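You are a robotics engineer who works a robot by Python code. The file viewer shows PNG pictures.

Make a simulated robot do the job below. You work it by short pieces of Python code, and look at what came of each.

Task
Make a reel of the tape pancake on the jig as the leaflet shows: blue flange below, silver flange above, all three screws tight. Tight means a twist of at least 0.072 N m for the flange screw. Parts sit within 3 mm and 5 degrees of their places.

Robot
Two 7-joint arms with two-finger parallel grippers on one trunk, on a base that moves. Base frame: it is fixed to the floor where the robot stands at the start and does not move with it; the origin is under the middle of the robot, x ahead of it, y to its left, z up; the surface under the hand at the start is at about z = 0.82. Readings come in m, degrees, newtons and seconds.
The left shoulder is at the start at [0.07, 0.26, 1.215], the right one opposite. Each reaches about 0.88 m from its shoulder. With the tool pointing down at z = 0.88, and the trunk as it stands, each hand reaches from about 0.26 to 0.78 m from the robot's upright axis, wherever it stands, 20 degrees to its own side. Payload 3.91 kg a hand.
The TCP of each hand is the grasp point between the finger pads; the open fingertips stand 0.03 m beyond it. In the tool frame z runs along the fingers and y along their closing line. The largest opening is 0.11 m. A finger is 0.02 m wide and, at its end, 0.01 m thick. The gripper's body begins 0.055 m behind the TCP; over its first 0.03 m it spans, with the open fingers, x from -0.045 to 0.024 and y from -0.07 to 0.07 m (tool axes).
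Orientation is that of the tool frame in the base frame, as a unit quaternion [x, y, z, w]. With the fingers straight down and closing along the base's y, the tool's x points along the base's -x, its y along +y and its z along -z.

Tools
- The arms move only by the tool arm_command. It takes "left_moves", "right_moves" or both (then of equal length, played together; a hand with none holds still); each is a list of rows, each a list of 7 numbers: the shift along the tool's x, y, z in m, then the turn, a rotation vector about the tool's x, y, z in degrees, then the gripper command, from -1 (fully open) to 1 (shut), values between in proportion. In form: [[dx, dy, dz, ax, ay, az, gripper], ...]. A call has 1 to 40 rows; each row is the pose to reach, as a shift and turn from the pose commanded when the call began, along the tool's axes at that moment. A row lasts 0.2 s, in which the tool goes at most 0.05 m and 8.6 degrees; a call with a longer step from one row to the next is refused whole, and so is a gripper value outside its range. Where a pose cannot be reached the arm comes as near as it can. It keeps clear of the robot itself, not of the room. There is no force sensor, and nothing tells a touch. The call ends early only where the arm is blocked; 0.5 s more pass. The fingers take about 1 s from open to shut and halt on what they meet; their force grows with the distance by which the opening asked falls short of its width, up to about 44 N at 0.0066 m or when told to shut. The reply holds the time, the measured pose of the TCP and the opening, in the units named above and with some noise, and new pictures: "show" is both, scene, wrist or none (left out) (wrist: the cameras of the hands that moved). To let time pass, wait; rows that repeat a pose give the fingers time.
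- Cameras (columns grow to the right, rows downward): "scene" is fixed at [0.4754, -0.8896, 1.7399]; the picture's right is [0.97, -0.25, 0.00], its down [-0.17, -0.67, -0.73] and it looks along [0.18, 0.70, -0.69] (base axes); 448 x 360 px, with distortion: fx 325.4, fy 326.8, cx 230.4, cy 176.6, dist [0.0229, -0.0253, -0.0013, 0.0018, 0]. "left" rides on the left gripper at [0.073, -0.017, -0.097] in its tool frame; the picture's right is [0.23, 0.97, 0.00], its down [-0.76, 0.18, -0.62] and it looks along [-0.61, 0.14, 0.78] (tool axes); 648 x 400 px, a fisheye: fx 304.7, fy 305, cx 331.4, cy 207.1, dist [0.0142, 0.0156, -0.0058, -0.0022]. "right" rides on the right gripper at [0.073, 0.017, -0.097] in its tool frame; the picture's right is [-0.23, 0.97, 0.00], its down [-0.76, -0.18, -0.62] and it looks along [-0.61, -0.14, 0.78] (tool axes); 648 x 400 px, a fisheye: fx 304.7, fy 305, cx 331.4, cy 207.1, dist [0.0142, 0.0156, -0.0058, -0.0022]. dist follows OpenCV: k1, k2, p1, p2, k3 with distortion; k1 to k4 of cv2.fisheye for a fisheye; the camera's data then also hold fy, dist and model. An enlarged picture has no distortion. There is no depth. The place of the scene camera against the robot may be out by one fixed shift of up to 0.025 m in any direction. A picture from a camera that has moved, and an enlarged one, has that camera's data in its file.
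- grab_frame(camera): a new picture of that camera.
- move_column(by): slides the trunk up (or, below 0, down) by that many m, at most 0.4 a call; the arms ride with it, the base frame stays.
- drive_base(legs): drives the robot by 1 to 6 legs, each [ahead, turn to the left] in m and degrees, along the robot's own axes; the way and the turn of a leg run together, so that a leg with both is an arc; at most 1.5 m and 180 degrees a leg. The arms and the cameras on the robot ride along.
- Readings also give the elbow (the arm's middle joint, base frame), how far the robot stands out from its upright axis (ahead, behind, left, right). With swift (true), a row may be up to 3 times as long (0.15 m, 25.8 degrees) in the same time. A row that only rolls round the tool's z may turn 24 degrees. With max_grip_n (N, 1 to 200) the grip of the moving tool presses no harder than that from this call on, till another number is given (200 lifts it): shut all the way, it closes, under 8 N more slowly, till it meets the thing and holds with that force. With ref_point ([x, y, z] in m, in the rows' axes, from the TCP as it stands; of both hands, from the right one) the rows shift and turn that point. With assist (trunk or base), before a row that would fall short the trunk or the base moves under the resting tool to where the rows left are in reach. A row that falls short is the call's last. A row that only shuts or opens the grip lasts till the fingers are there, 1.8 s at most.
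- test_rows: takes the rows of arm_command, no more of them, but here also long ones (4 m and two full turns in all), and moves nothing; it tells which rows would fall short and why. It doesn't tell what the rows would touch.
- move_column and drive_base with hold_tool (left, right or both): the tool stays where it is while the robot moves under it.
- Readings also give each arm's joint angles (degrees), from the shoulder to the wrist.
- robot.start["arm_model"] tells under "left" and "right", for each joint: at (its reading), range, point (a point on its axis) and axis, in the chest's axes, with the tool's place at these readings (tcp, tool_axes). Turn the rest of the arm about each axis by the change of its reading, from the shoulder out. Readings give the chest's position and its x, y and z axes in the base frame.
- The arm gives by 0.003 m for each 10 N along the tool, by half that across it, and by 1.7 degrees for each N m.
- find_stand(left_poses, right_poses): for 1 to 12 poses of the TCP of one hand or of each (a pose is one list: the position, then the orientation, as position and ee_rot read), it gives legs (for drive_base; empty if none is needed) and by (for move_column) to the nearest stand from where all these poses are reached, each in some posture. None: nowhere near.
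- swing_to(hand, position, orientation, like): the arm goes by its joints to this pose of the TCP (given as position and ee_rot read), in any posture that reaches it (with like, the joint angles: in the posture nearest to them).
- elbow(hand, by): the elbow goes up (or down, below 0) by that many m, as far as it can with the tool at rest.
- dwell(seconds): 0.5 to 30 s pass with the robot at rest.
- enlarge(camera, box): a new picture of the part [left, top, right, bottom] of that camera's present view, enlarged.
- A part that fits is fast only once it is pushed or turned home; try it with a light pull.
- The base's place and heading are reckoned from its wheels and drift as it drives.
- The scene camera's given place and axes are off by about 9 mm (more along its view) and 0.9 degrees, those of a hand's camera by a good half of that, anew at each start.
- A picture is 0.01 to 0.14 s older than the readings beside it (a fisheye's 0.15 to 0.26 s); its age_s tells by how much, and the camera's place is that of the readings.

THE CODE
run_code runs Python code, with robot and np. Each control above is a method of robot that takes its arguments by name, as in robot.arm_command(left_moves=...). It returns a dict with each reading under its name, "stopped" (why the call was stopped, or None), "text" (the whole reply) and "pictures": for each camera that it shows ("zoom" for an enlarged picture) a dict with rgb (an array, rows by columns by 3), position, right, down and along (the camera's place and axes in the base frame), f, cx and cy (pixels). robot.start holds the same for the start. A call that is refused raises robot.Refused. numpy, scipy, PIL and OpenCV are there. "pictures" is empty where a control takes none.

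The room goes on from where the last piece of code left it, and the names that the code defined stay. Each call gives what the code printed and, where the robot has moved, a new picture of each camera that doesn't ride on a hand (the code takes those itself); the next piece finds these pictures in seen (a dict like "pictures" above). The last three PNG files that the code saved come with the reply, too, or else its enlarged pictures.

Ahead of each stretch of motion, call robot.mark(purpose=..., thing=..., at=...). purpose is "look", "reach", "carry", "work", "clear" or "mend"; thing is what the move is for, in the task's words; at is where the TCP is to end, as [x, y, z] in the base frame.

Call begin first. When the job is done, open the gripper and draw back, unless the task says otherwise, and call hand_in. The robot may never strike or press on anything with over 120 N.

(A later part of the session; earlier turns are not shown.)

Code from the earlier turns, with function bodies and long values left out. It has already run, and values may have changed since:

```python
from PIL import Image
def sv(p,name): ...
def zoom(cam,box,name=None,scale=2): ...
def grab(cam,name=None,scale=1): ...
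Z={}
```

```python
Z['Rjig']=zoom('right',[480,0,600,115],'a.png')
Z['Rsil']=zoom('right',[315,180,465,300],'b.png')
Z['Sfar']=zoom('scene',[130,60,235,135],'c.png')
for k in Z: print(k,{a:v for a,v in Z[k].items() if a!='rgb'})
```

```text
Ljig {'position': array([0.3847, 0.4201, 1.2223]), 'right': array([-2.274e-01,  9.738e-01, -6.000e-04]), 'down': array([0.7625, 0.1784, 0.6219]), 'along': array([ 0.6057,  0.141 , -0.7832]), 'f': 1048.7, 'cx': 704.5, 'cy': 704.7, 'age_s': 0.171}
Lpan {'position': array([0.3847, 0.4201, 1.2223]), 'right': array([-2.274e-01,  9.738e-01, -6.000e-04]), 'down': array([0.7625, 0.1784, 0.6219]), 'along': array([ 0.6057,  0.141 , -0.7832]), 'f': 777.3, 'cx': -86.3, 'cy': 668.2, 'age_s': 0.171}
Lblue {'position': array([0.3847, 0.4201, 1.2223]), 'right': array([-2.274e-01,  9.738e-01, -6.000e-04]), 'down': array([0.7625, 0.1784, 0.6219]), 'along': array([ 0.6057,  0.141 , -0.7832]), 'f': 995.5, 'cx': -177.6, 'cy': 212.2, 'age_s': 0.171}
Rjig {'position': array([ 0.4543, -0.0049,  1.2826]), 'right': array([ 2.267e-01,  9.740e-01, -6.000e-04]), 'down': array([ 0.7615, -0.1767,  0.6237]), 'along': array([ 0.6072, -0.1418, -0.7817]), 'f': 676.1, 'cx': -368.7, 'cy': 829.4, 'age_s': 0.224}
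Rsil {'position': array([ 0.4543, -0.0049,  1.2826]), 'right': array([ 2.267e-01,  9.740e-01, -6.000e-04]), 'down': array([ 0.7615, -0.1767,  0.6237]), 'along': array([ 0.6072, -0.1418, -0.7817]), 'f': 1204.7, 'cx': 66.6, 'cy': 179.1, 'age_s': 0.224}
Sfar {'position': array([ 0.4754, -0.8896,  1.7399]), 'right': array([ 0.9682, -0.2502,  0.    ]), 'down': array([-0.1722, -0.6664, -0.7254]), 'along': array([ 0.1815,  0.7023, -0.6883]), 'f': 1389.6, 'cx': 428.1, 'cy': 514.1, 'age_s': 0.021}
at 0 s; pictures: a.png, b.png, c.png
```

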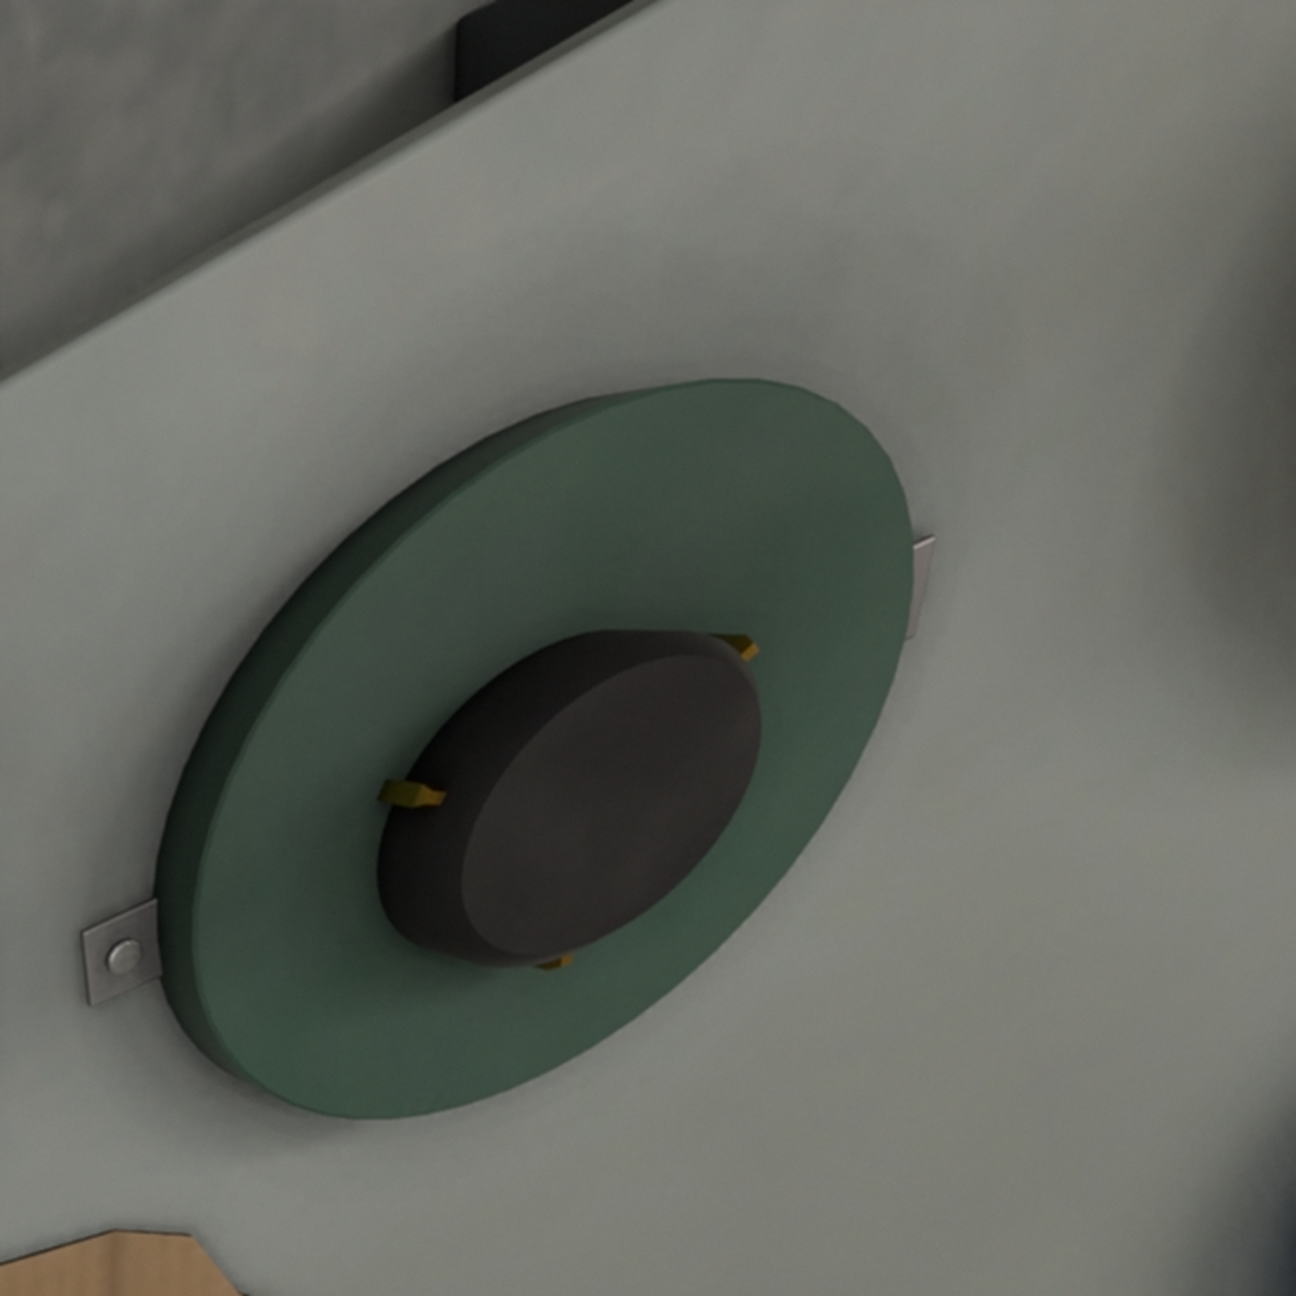

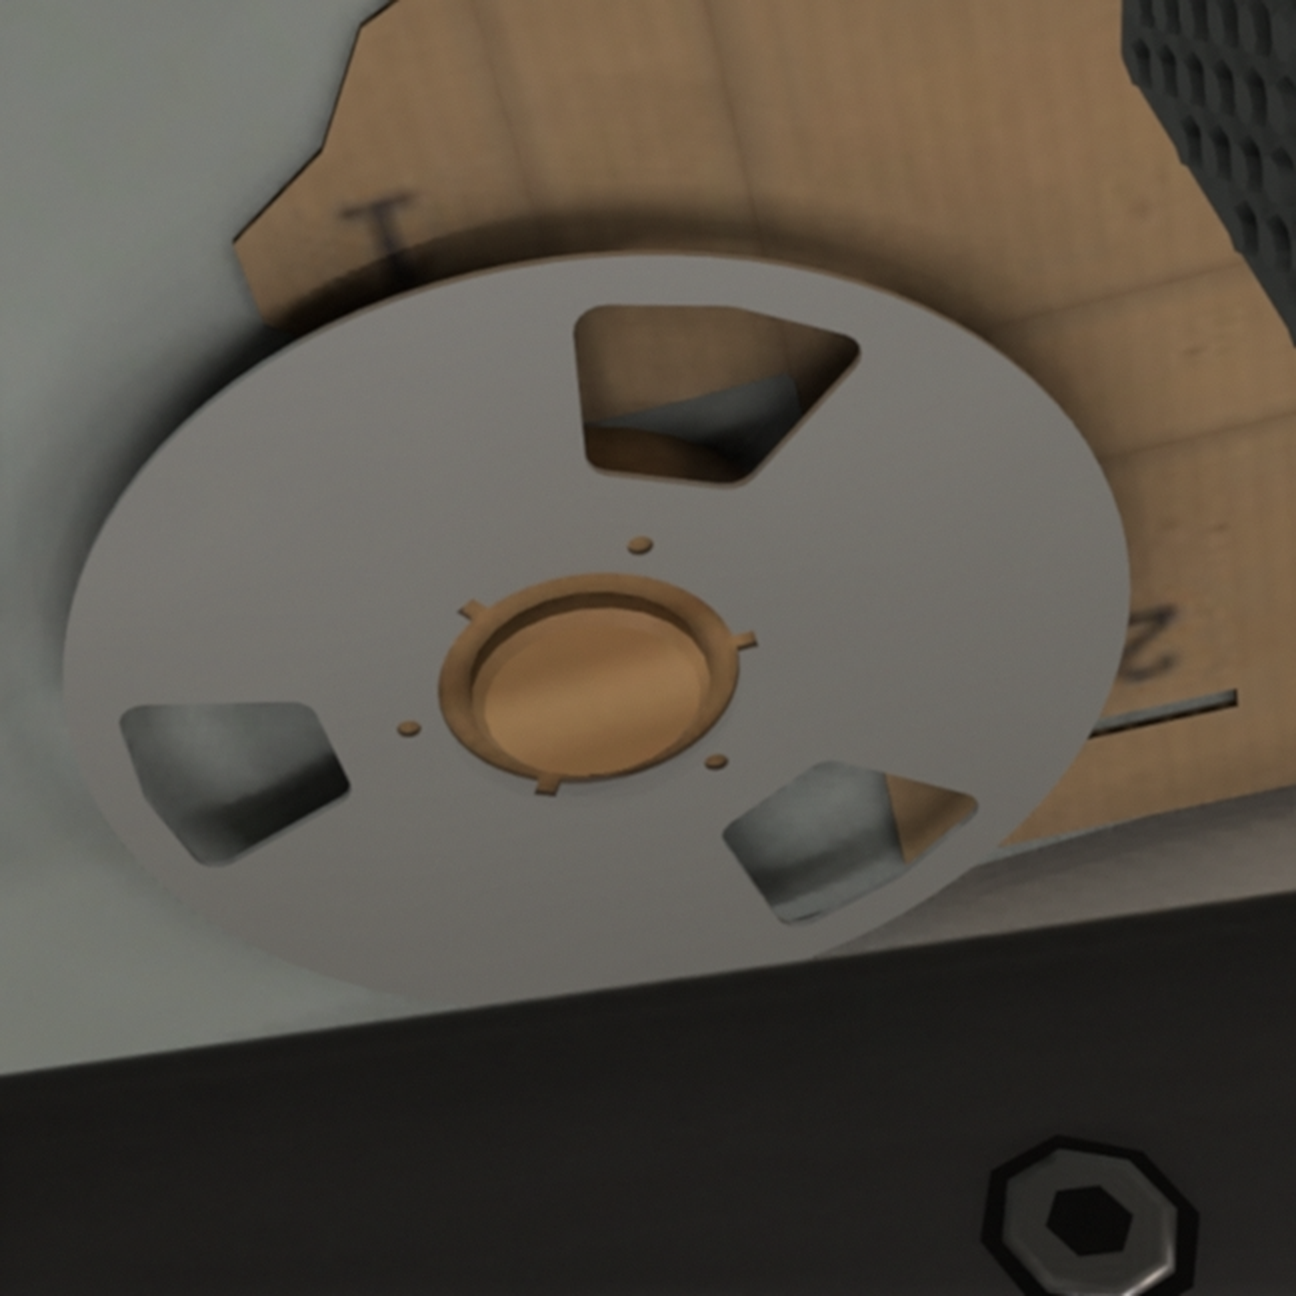

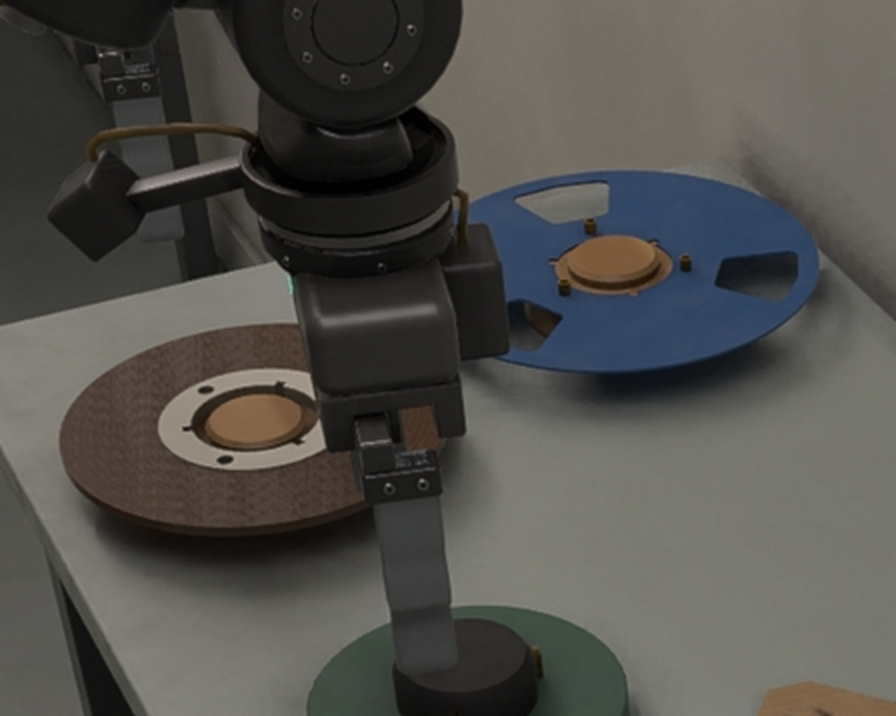

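```python
import cv2
from scipy.spatial.transform import Rotation as Rot
from scipy.optimize import least_squares
np.set_printoptions(precision=4,suppress=True,linewidth=150)
def camR(p):
    M=np.array([p['right'],p['down'],p['along']],float).T
    U,S,V=np.linalg.svd(M); return U@V
def ray(p,u,v):
    d=camR(p)@np.array([(u-p['cx'])/p['f'],(v-p['cy'])/p['f'],1.0]); return np.array(p['position'],float),d/np.linalg.norm(d)
def d2(u,v): return ((u+0.5)/2-0.5,(v+0.5)/2-0.5)
def onz(p,u,v,z):
    o,d=ray(p,u,v); return o+d*(z-o[2])/d[2]
def tri(*obs):
    A=np.zeros((3,3));b=np.zeros(3);rs=[]
    for p,uv in obs:
        o,d=ray(p,*uv); M=np.eye(3)-np.outer(d,d); A+=M;b+=M@o; rs.append((o,M))
    X=np.linalg.solve(A,b); return X,[round(float(np.linalg.norm(M@(X-o))),4) for o,M in rs]
def proj(p,X):
    c=(np.asarray(X)-p['position'])@camR(p); return np.stack([p['f']*c[...,0]/c[...,2]+p['cx'],p['f']*c[...,1]/c[...,2]+p['cy']],-1)
Z['Sjig']=zoom('scene',[165,120,240,190]); Z['Rscr']=zoom('right',[360,25,468,100]); Z['Lscr']=zoom('left',[55,60,163,127])
Z['Ssil']=zoom('scene',[240,140,320,205],'a.png')
print('key -y', tri((Z['Rjig'],d2(440,797)),(Z['Sjig'],d2(248,202))))
print('key +y', tri((Z['Rjig'],d2(748,650)),(Z['Ljig'],d2(832,708))))
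print('key +x', tri((Z['Rjig'],d2(566,960)),(Z['Ljig'],d2(712,1020)),(Z['Sjig'],d2(347,121))))
print('tab bolt', tri((Z['Rjig'],d2(124,958)),(Z['Ljig'],d2(212,738)),(Z['Sjig'],d2(353,333))))
for a,b,c in [((379,902),(457,745),(366,564)),((589,797),(605,744),(336,518)),((811,688),(755,743),(308,472))]:
    print('screw',tri((Z['Rscr'],d2(*a)),(Z['Lscr'],d2(*b))),tri((Z['Rscr'],d2(*a)),(Z['Lscr'],d2(*b)),(Z['Sjig'],d2(*c))))
print('carton corner',tri((Z['Rscr'],d2(1218,992)),(Z['Lscr'],d2(1236,1050))),tri((Z['Rscr'],d2(447,1047)),(Z['Lscr'],d2(692,871))))
print('rack corner',tri((Z['Rscr'],d2(177,791)),(Z['Lscr'],d2(404,614))),tri((Z['Rscr'],d2(930,722)),(Z['Lscr'],d2(975,811))))
print('pan hole',tri((Z['Lpan'],d2(413,692)),(Z['Sfar'],d2(225,459))),tri((Z['Lpan'],d2(752,756)),(Z['Sfar'],d2(206,389))))
print('blue post',tri((Z['Lblue'],d2(450,857)),(Z['Sfar'],d2(686,258))),tri((Z['Lblue'],d2(556,650)),(Z['Sfar'],d2(565,283))))
```

```text
key -y (array([0.5636, 0.2806, 0.8693]), [0.0025, 0.0025])
key +y (array([0.5446, 0.3522, 0.858 ]), [0.0076, 0.0076])
key +x (array([0.612 , 0.3331, 0.861 ]), [0.0067, 0.0089, 0.0032])
tab bolt (array([0.5935, 0.2291, 0.8267]), [0.0075, 0.0098, 0.0027])
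screw (array([0.5709, 0.0591, 0.85  ]), [0.0084, 0.0084]) (array([0.5714, 0.0598, 0.8513]), [0.0075, 0.0094, 0.002])
screw (array([0.564 , 0.0884, 0.8494]), [0.0085, 0.0085]) (array([0.5645, 0.0891, 0.8509]), [0.0075, 0.0095, 0.0021])
screw (array([0.5572, 0.1181, 0.8487]), [0.0086, 0.0086]) (array([0.5578, 0.1188, 0.8505]), [0.0074, 0.0098, 0.0026])
carton corner (array([0.6214, 0.1862, 0.8199]), [0.0084, 0.0084]) (array([0.6028, 0.0718, 0.8212]), [0.0081, 0.0081])
rack corner (array([0.5563, 0.036 , 0.8249]), [0.0086, 0.0086]) (array([0.5721, 0.1416, 0.8242]), [0.0083, 0.0083])
pan hole (array([0.4634, 0.5746, 0.8555]), [0.0069, 0.0069]) (array([0.4592, 0.6594, 0.8539]), [0.0072, 0.0072])
blue post (array([0.7833, 0.7562, 0.8473]), [0.0043, 0.0043]) (array([0.7   , 0.7442, 0.8467]), [0.0047, 0.0047])
at 0 s; pictures: a.png
```

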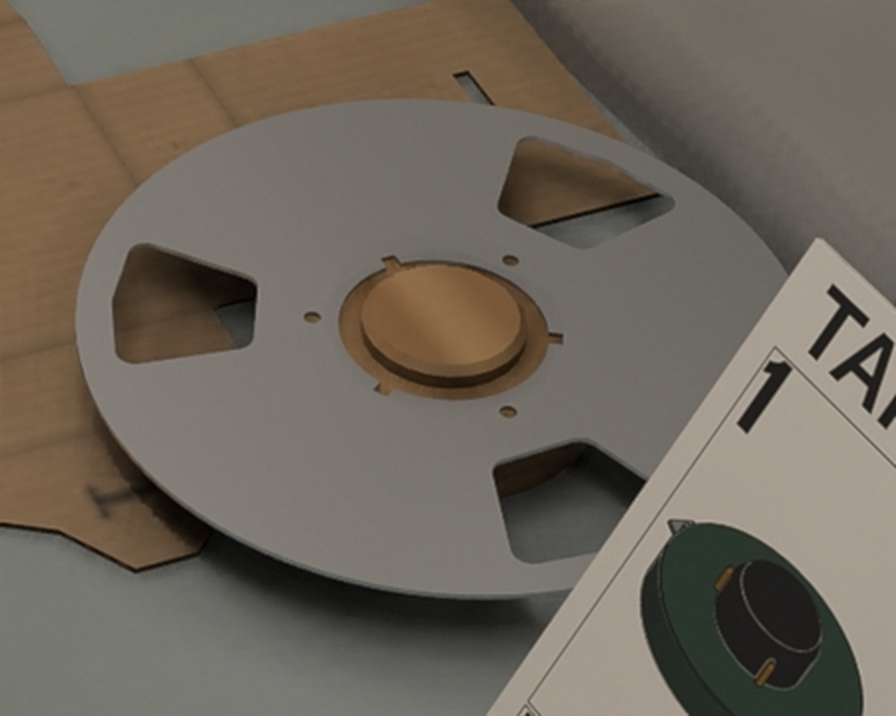

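```python
def projany(p,X):
    c=(np.asarray(X,float)-p['position'])@camR(p)
    if p.get('model')=='fisheye':
        r=np.hypot(c[...,0],c[...,1]); th=np.arctan2(r,c[...,2]); k=p['dist']
        td=th*(1+k[0]*th**2+k[1]*th**4+k[2]*th**6+k[3]*th**8); s=td/np.maximum(r,1e-9)
        return np.stack([p['f']*c[...,0]*s+p['cx'],p['fy']*c[...,1]*s+p['cy']],-1)
    x=c[...,0]/c[...,2];y=c[...,1]/c[...,2]
    if 'dist' in p and p['dist'] is not None:
        k=p['dist'];r2=x*x+y*y;q=1+k[0]*r2+k[1]*r2*r2
        x,y=x*q+2*k[2]*x*y+k[3]*(r2+2*x*x),y*q+k[2]*(r2+2*y*y)+2*k[3]*x*y
    return np.stack([p['f']*x+p['cx'],p.get('fy',p['f'])*y+p['cy']],-1)
def ortho(p,c,z,half,res,name=None,grid=0.05,gain=1.0):
    # picture: up = +x, left = +y
    hx,hy=(half,half) if np.isscalar(half) else half
    xs=c[0]+hx-np.arange(int(2*hx/res))*res; ys=c[1]+hy-np.arange(int(2*hy/res))*res
    X=np.stack(np.broadcast_arrays(xs[:,None],ys[None,:],z),-1).astype(float)
    uv=projany(p,X).astype(np.float32)
    im=cv2.remap(np.asarray(p['rgb']).astype(np.uint8),uv[...,0],uv[...,1],cv2.INTER_CUBIC)
    im=np.clip(im*gain,0,255).astype(np.uint8)
    if grid:
        for g in np.arange(np.ceil(xs[-1]/grid),np.floor(xs[0]/grid)+1)*grid:
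            r=int(round((xs[0]-g)/res)); im[r:r+1,::4]=(255,255,0); cv2.putText(im,'%.3f'%g,(2,r-2),0,0.4,(255,255,0),1)
        for g in np.arange(np.ceil(ys[-1]/grid),np.floor(ys[0]/grid)+1)*grid:
            r=int(round((ys[0]-g)/res)); im[::4,r:r+1]=(255,255,0); cv2.putText(im,'%.3f'%g,(r+2,12),0,0.4,(255,255,0),1)
    if name: Image.fromarray(im).save(name)
    return im
L0=grab('left');R0=grab('right');S0=grab('scene')
ortho(L0,(0.65,0.45),0.82,(0.4,0.6),0.001,'a.png',0.1,1.3)
ortho(R0,(0.75,-0.2),0.82,(0.4,0.75),0.0012,'b.png',0.1,1.3)
print(tri((Z['Rsil'],d2(640,545)),(Z['Ssil'],d2(312,317))),tri((Z['Rsil'],d2(409,729)),(Z['Ssil'],d2(508,411))),tri((Z['Rsil'],d2(716,762)),(Z['Ssil'],d2(511,260))))
ortho(Z['Rsil'],(0.84,0.02),0.847,0.16,0.0003,'c.png',0.05,1.3);
```

```text
(array([0.8682, 0.023 , 0.8544]), [0.0021, 0.0021]) (array([ 0.9196, -0.0416,  0.8544]), [0.0023, 0.0023]) (array([0.9505, 0.0346, 0.8544]), [0.002, 0.002])
at 0 s; pictures: a.png, b.png, c.png
```

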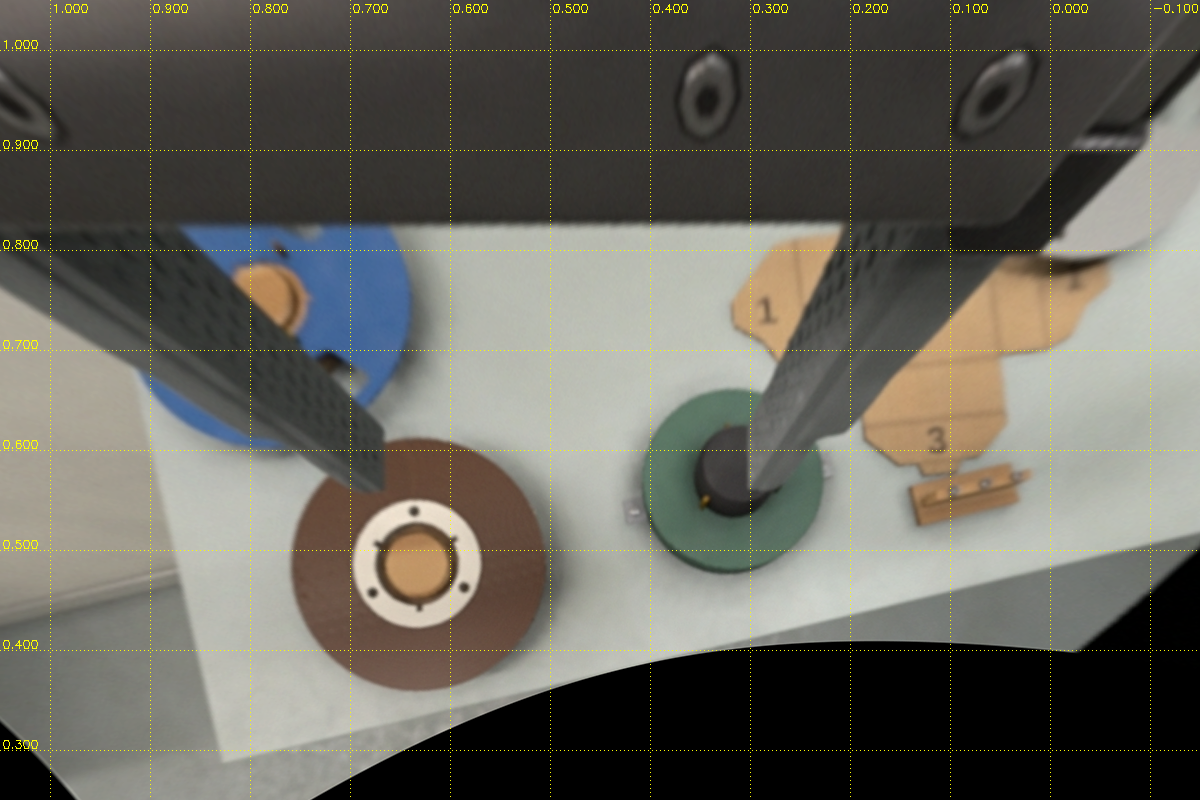

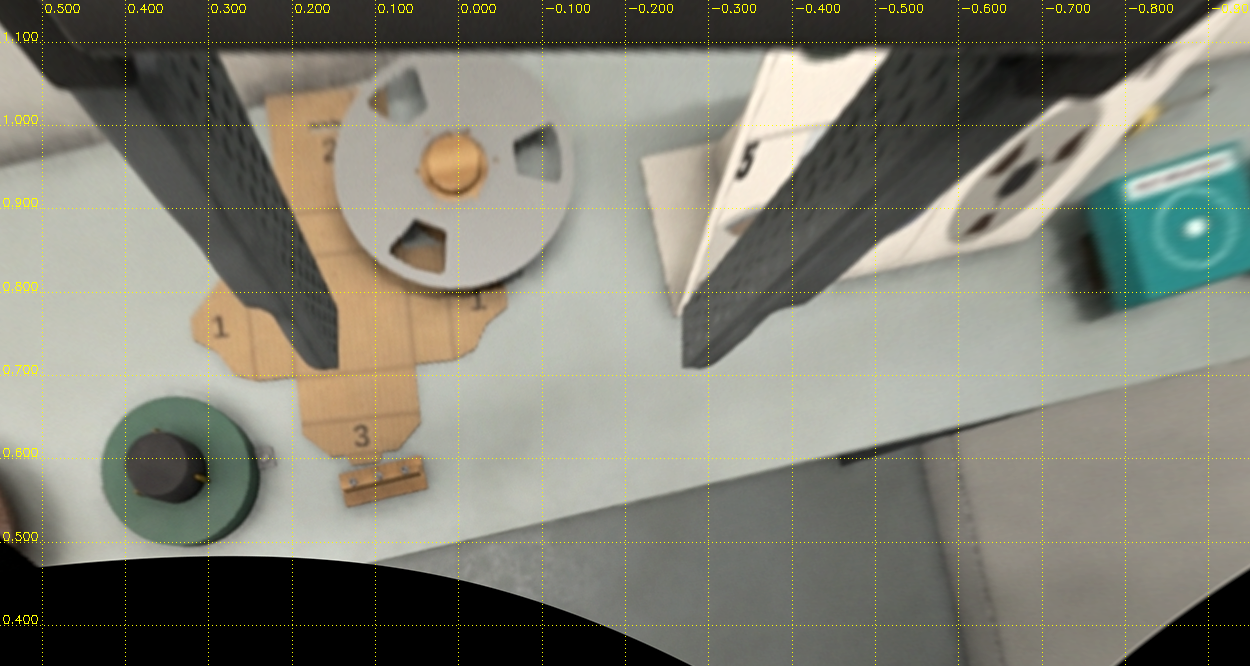

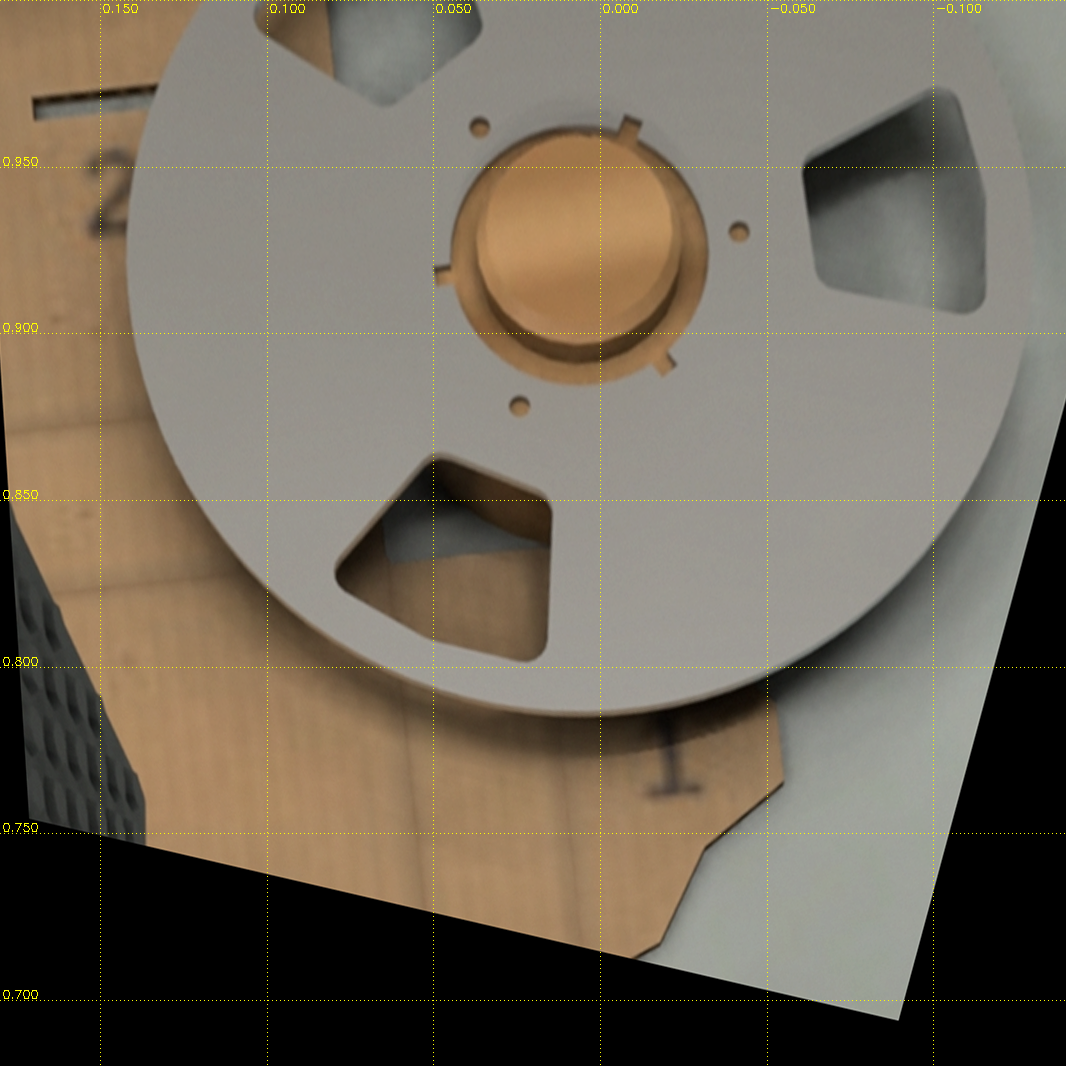

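```python
st=robot.start
def Tof(r,h):
    return np.array(r[h+'_position'],float),Rot.from_quat(r[h+'_ee_rot']).as_matrix()
def intool(p,r,h):
    t,R=Tof(r,h); q=dict(p); 
    q['position']=R.T@(np.array(p['position'])-t)
    for k in('right','down','along'): q[k]=R.T@np.array(p[k])
    return q
def planeimg(p,o,a,b,w,h,res,name=None,gain=1.0):
    ii=np.arange(int(w/res))*res; jj=np.arange(int(h/res))*res
    X=np.array(o)+ii[None,:,None]*np.array(a)+jj[:,None,None]*np.array(b)
    uv=projany(p,X).astype(np.float32)
    im=cv2.remap(np.asarray(p['rgb']).astype(np.uint8),uv[...,0],uv[...,1],cv2.INTER_CUBIC)
    im=np.clip(im*gain,0,255).astype(np.uint8)
    k=int(round(0.01/res)); im[::k,::3]=(255,255,0); im[::3,::k]=(255,255,0)
    if name: Image.fromarray(im).save(name)
    return im
Z['Lf1']=zoom('left',[50,95,240,280]); Z['Lf2']=zoom('left',[430,150,600,320])
Z['Rf1']=zoom('right',[120,170,260,320]); Z['Rf2']=zoom('right',[435,120,600,290])
a=planeimg(intool(Z['Lf1'],st,'left'),(0.01,-0.09,-0.06),(0,1,0),(0,0,1),0.05,0.1,0.0002,gain=1.8)
b=planeimg(intool(Z['Lf2'],st,'left'),(0.01,0.04,-0.06),(0,1,0),(0,0,1),0.05,0.1,0.0002,gain=1.8)
c=planeimg(intool(Z['Rf1'],st,'right'),(0.01,-0.09,-0.06),(0,1,0),(0,0,1),0.05,0.1,0.0002,gain=1.8)
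d=planeimg(intool(Z['Rf2'],st,'right'),(0.01,0.04,-0.06),(0,1,0),(0,0,1),0.05,0.1,0.0002,gain=1.8)
Image.fromarray(np.hstack([a,b,c,d])).resize((1600,800),Image.LANCZOS).save('a.png')
def show(p,name,gain=1.5,scale=2):
    im=Image.fromarray(np.clip(np.asarray(p['rgb'])*gain,0,255).astype(np.uint8)); im.resize((im.width*scale,im.height*scale),Image.LANCZOS).save(name)
show(Z['Rf1'],'b.png',1.8); show(Z['Rf2'],'c.png',1.8)
print(intool(L0,st,'left')['position'],intool(R0,st,'right')['position'])
```

```text
[ 0.0729 -0.018  -0.0964] [ 0.0723  0.0169 -0.0978]
at 0 s; pictures: a.png, b.png, c.png
```

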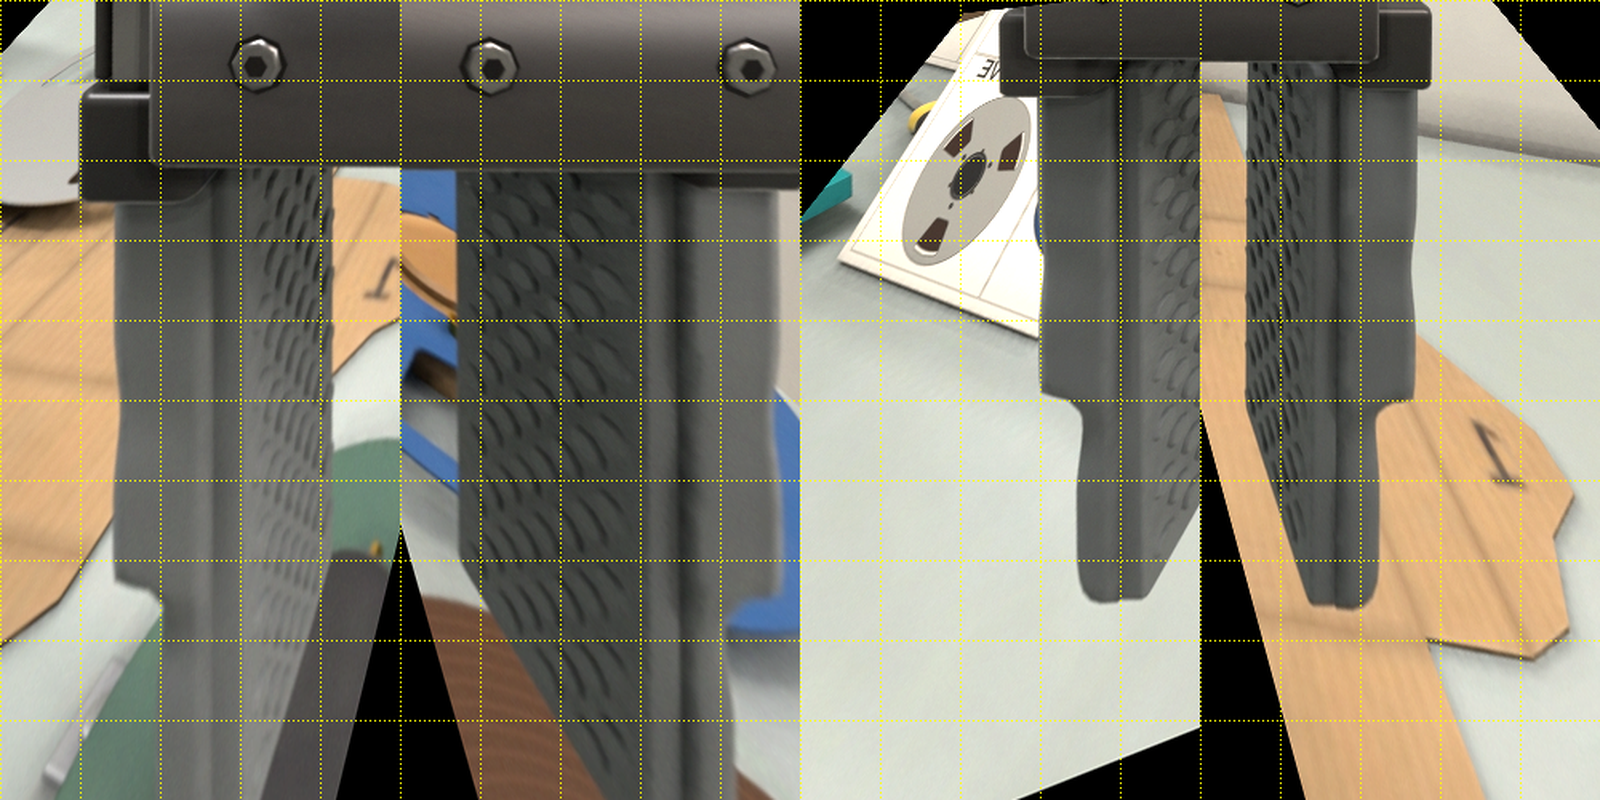

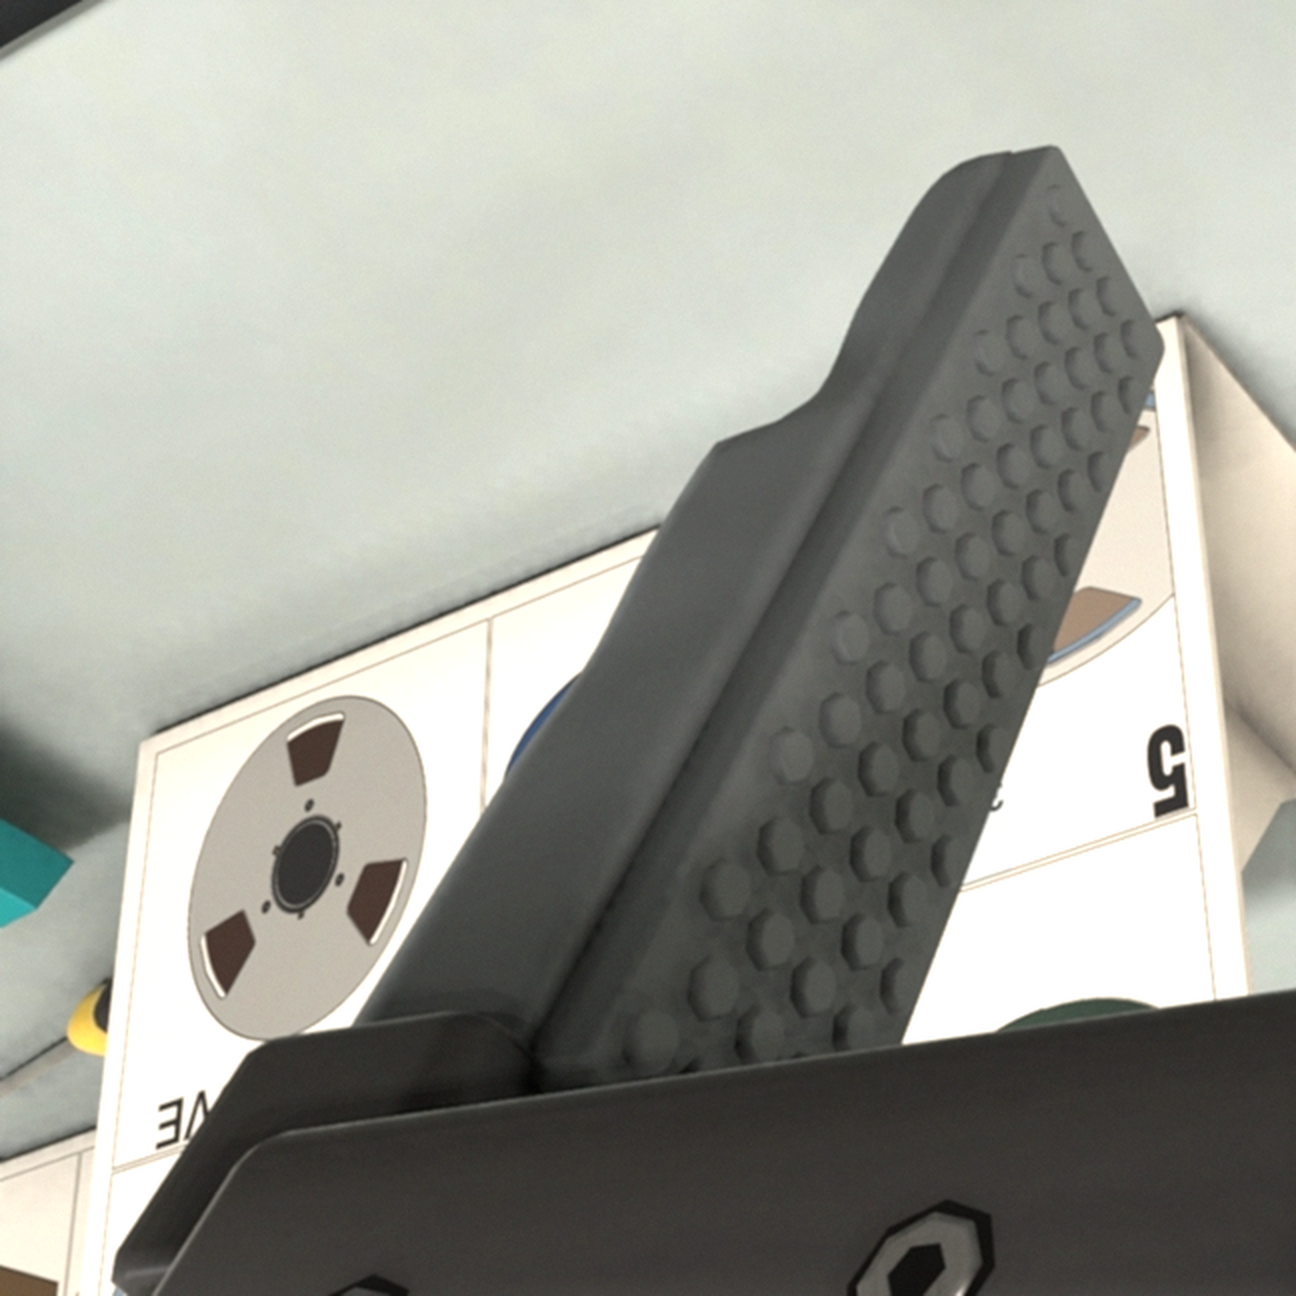

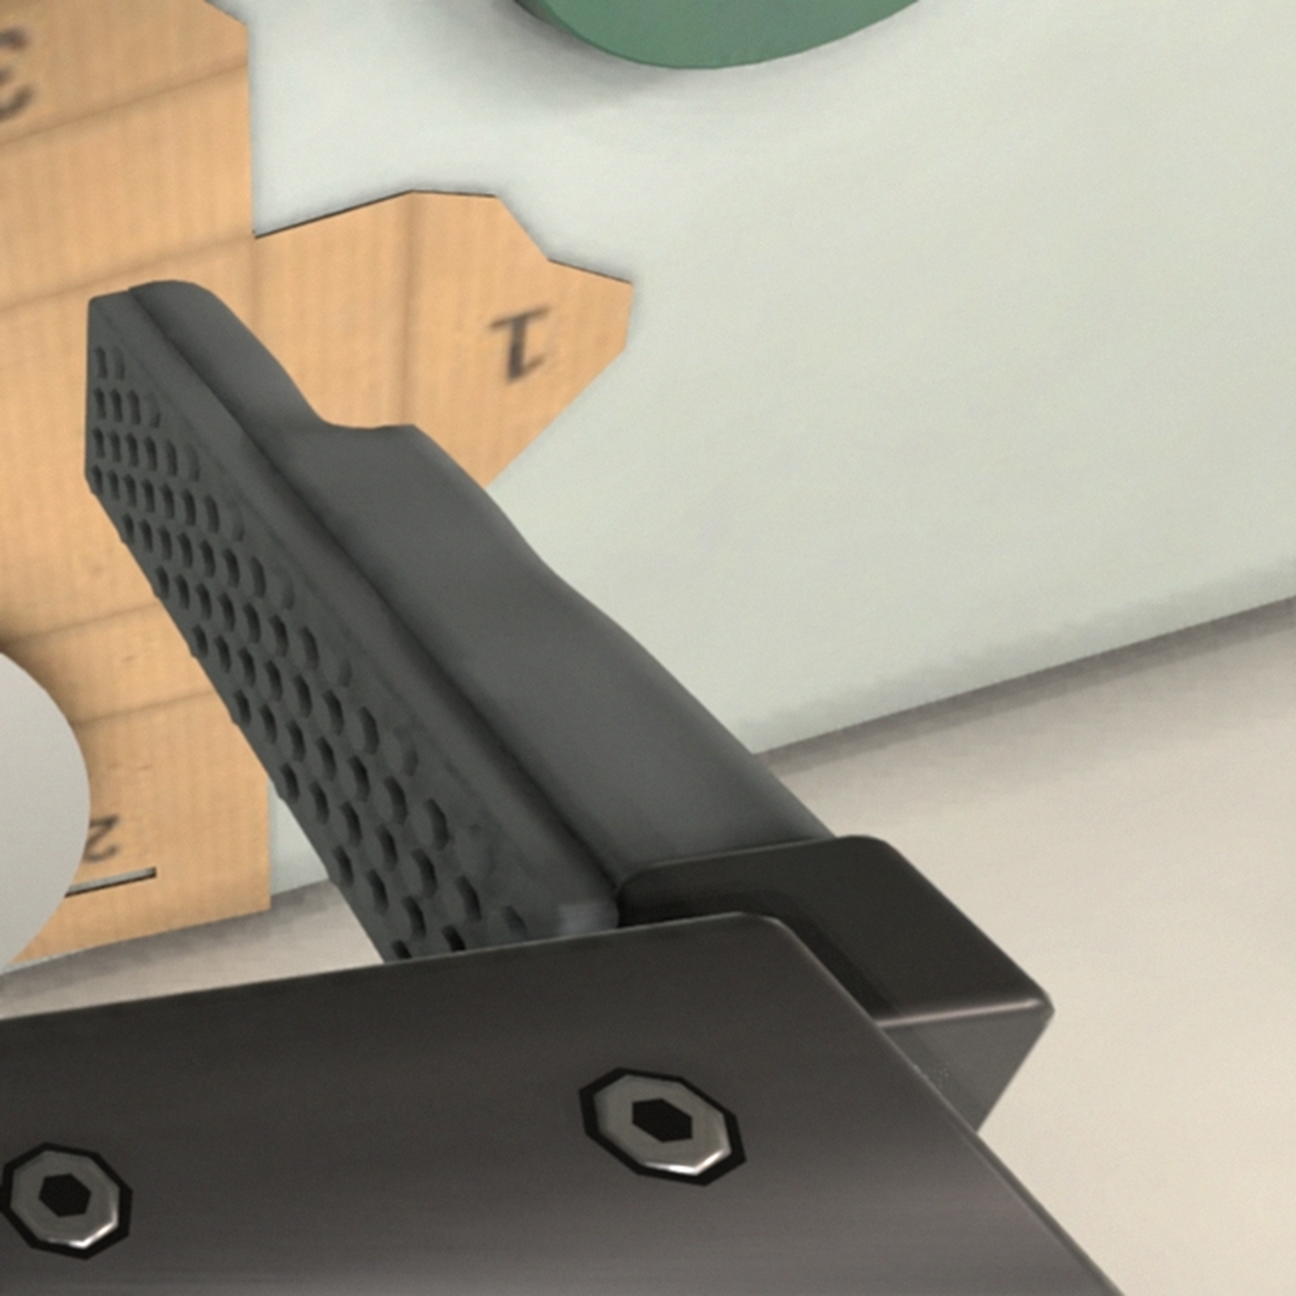

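```python
Z['Ltip1']=zoom('left',[165,95,245,175]); Z['Ltip2']=zoom('left',[425,150,505,230])
Z['Rtip1']=zoom('right',[185,170,265,250]); Z['Rtip2']=zoom('right',[430,120,510,200])
def g(p,gain=1.8): return np.clip(np.asarray(p['rgb'])*gain,0,255).astype(np.uint8)
Image.fromarray(np.vstack([np.hstack([g(Z['Ltip1']),g(Z['Ltip2'])]),np.hstack([g(Z['Rtip1']),g(Z['Rtip2'])])])).save('a.png')
show(Z['Lf1'],'b.png',1.8); show(Z['Lf2'],'c.png',1.8)
for k in['Ltip1','Ltip2','Rtip1','Rtip2']: print(Z[k]['f'],Z[k]['rgb'].shape)
```

```text
1893.5 (648, 648, 3)
1984.2 (648, 648, 3)
2151.9 (648, 648, 3)
1883.7 (648, 648, 3)
at 0 s; pictures: a.png, b.png, c.png
```

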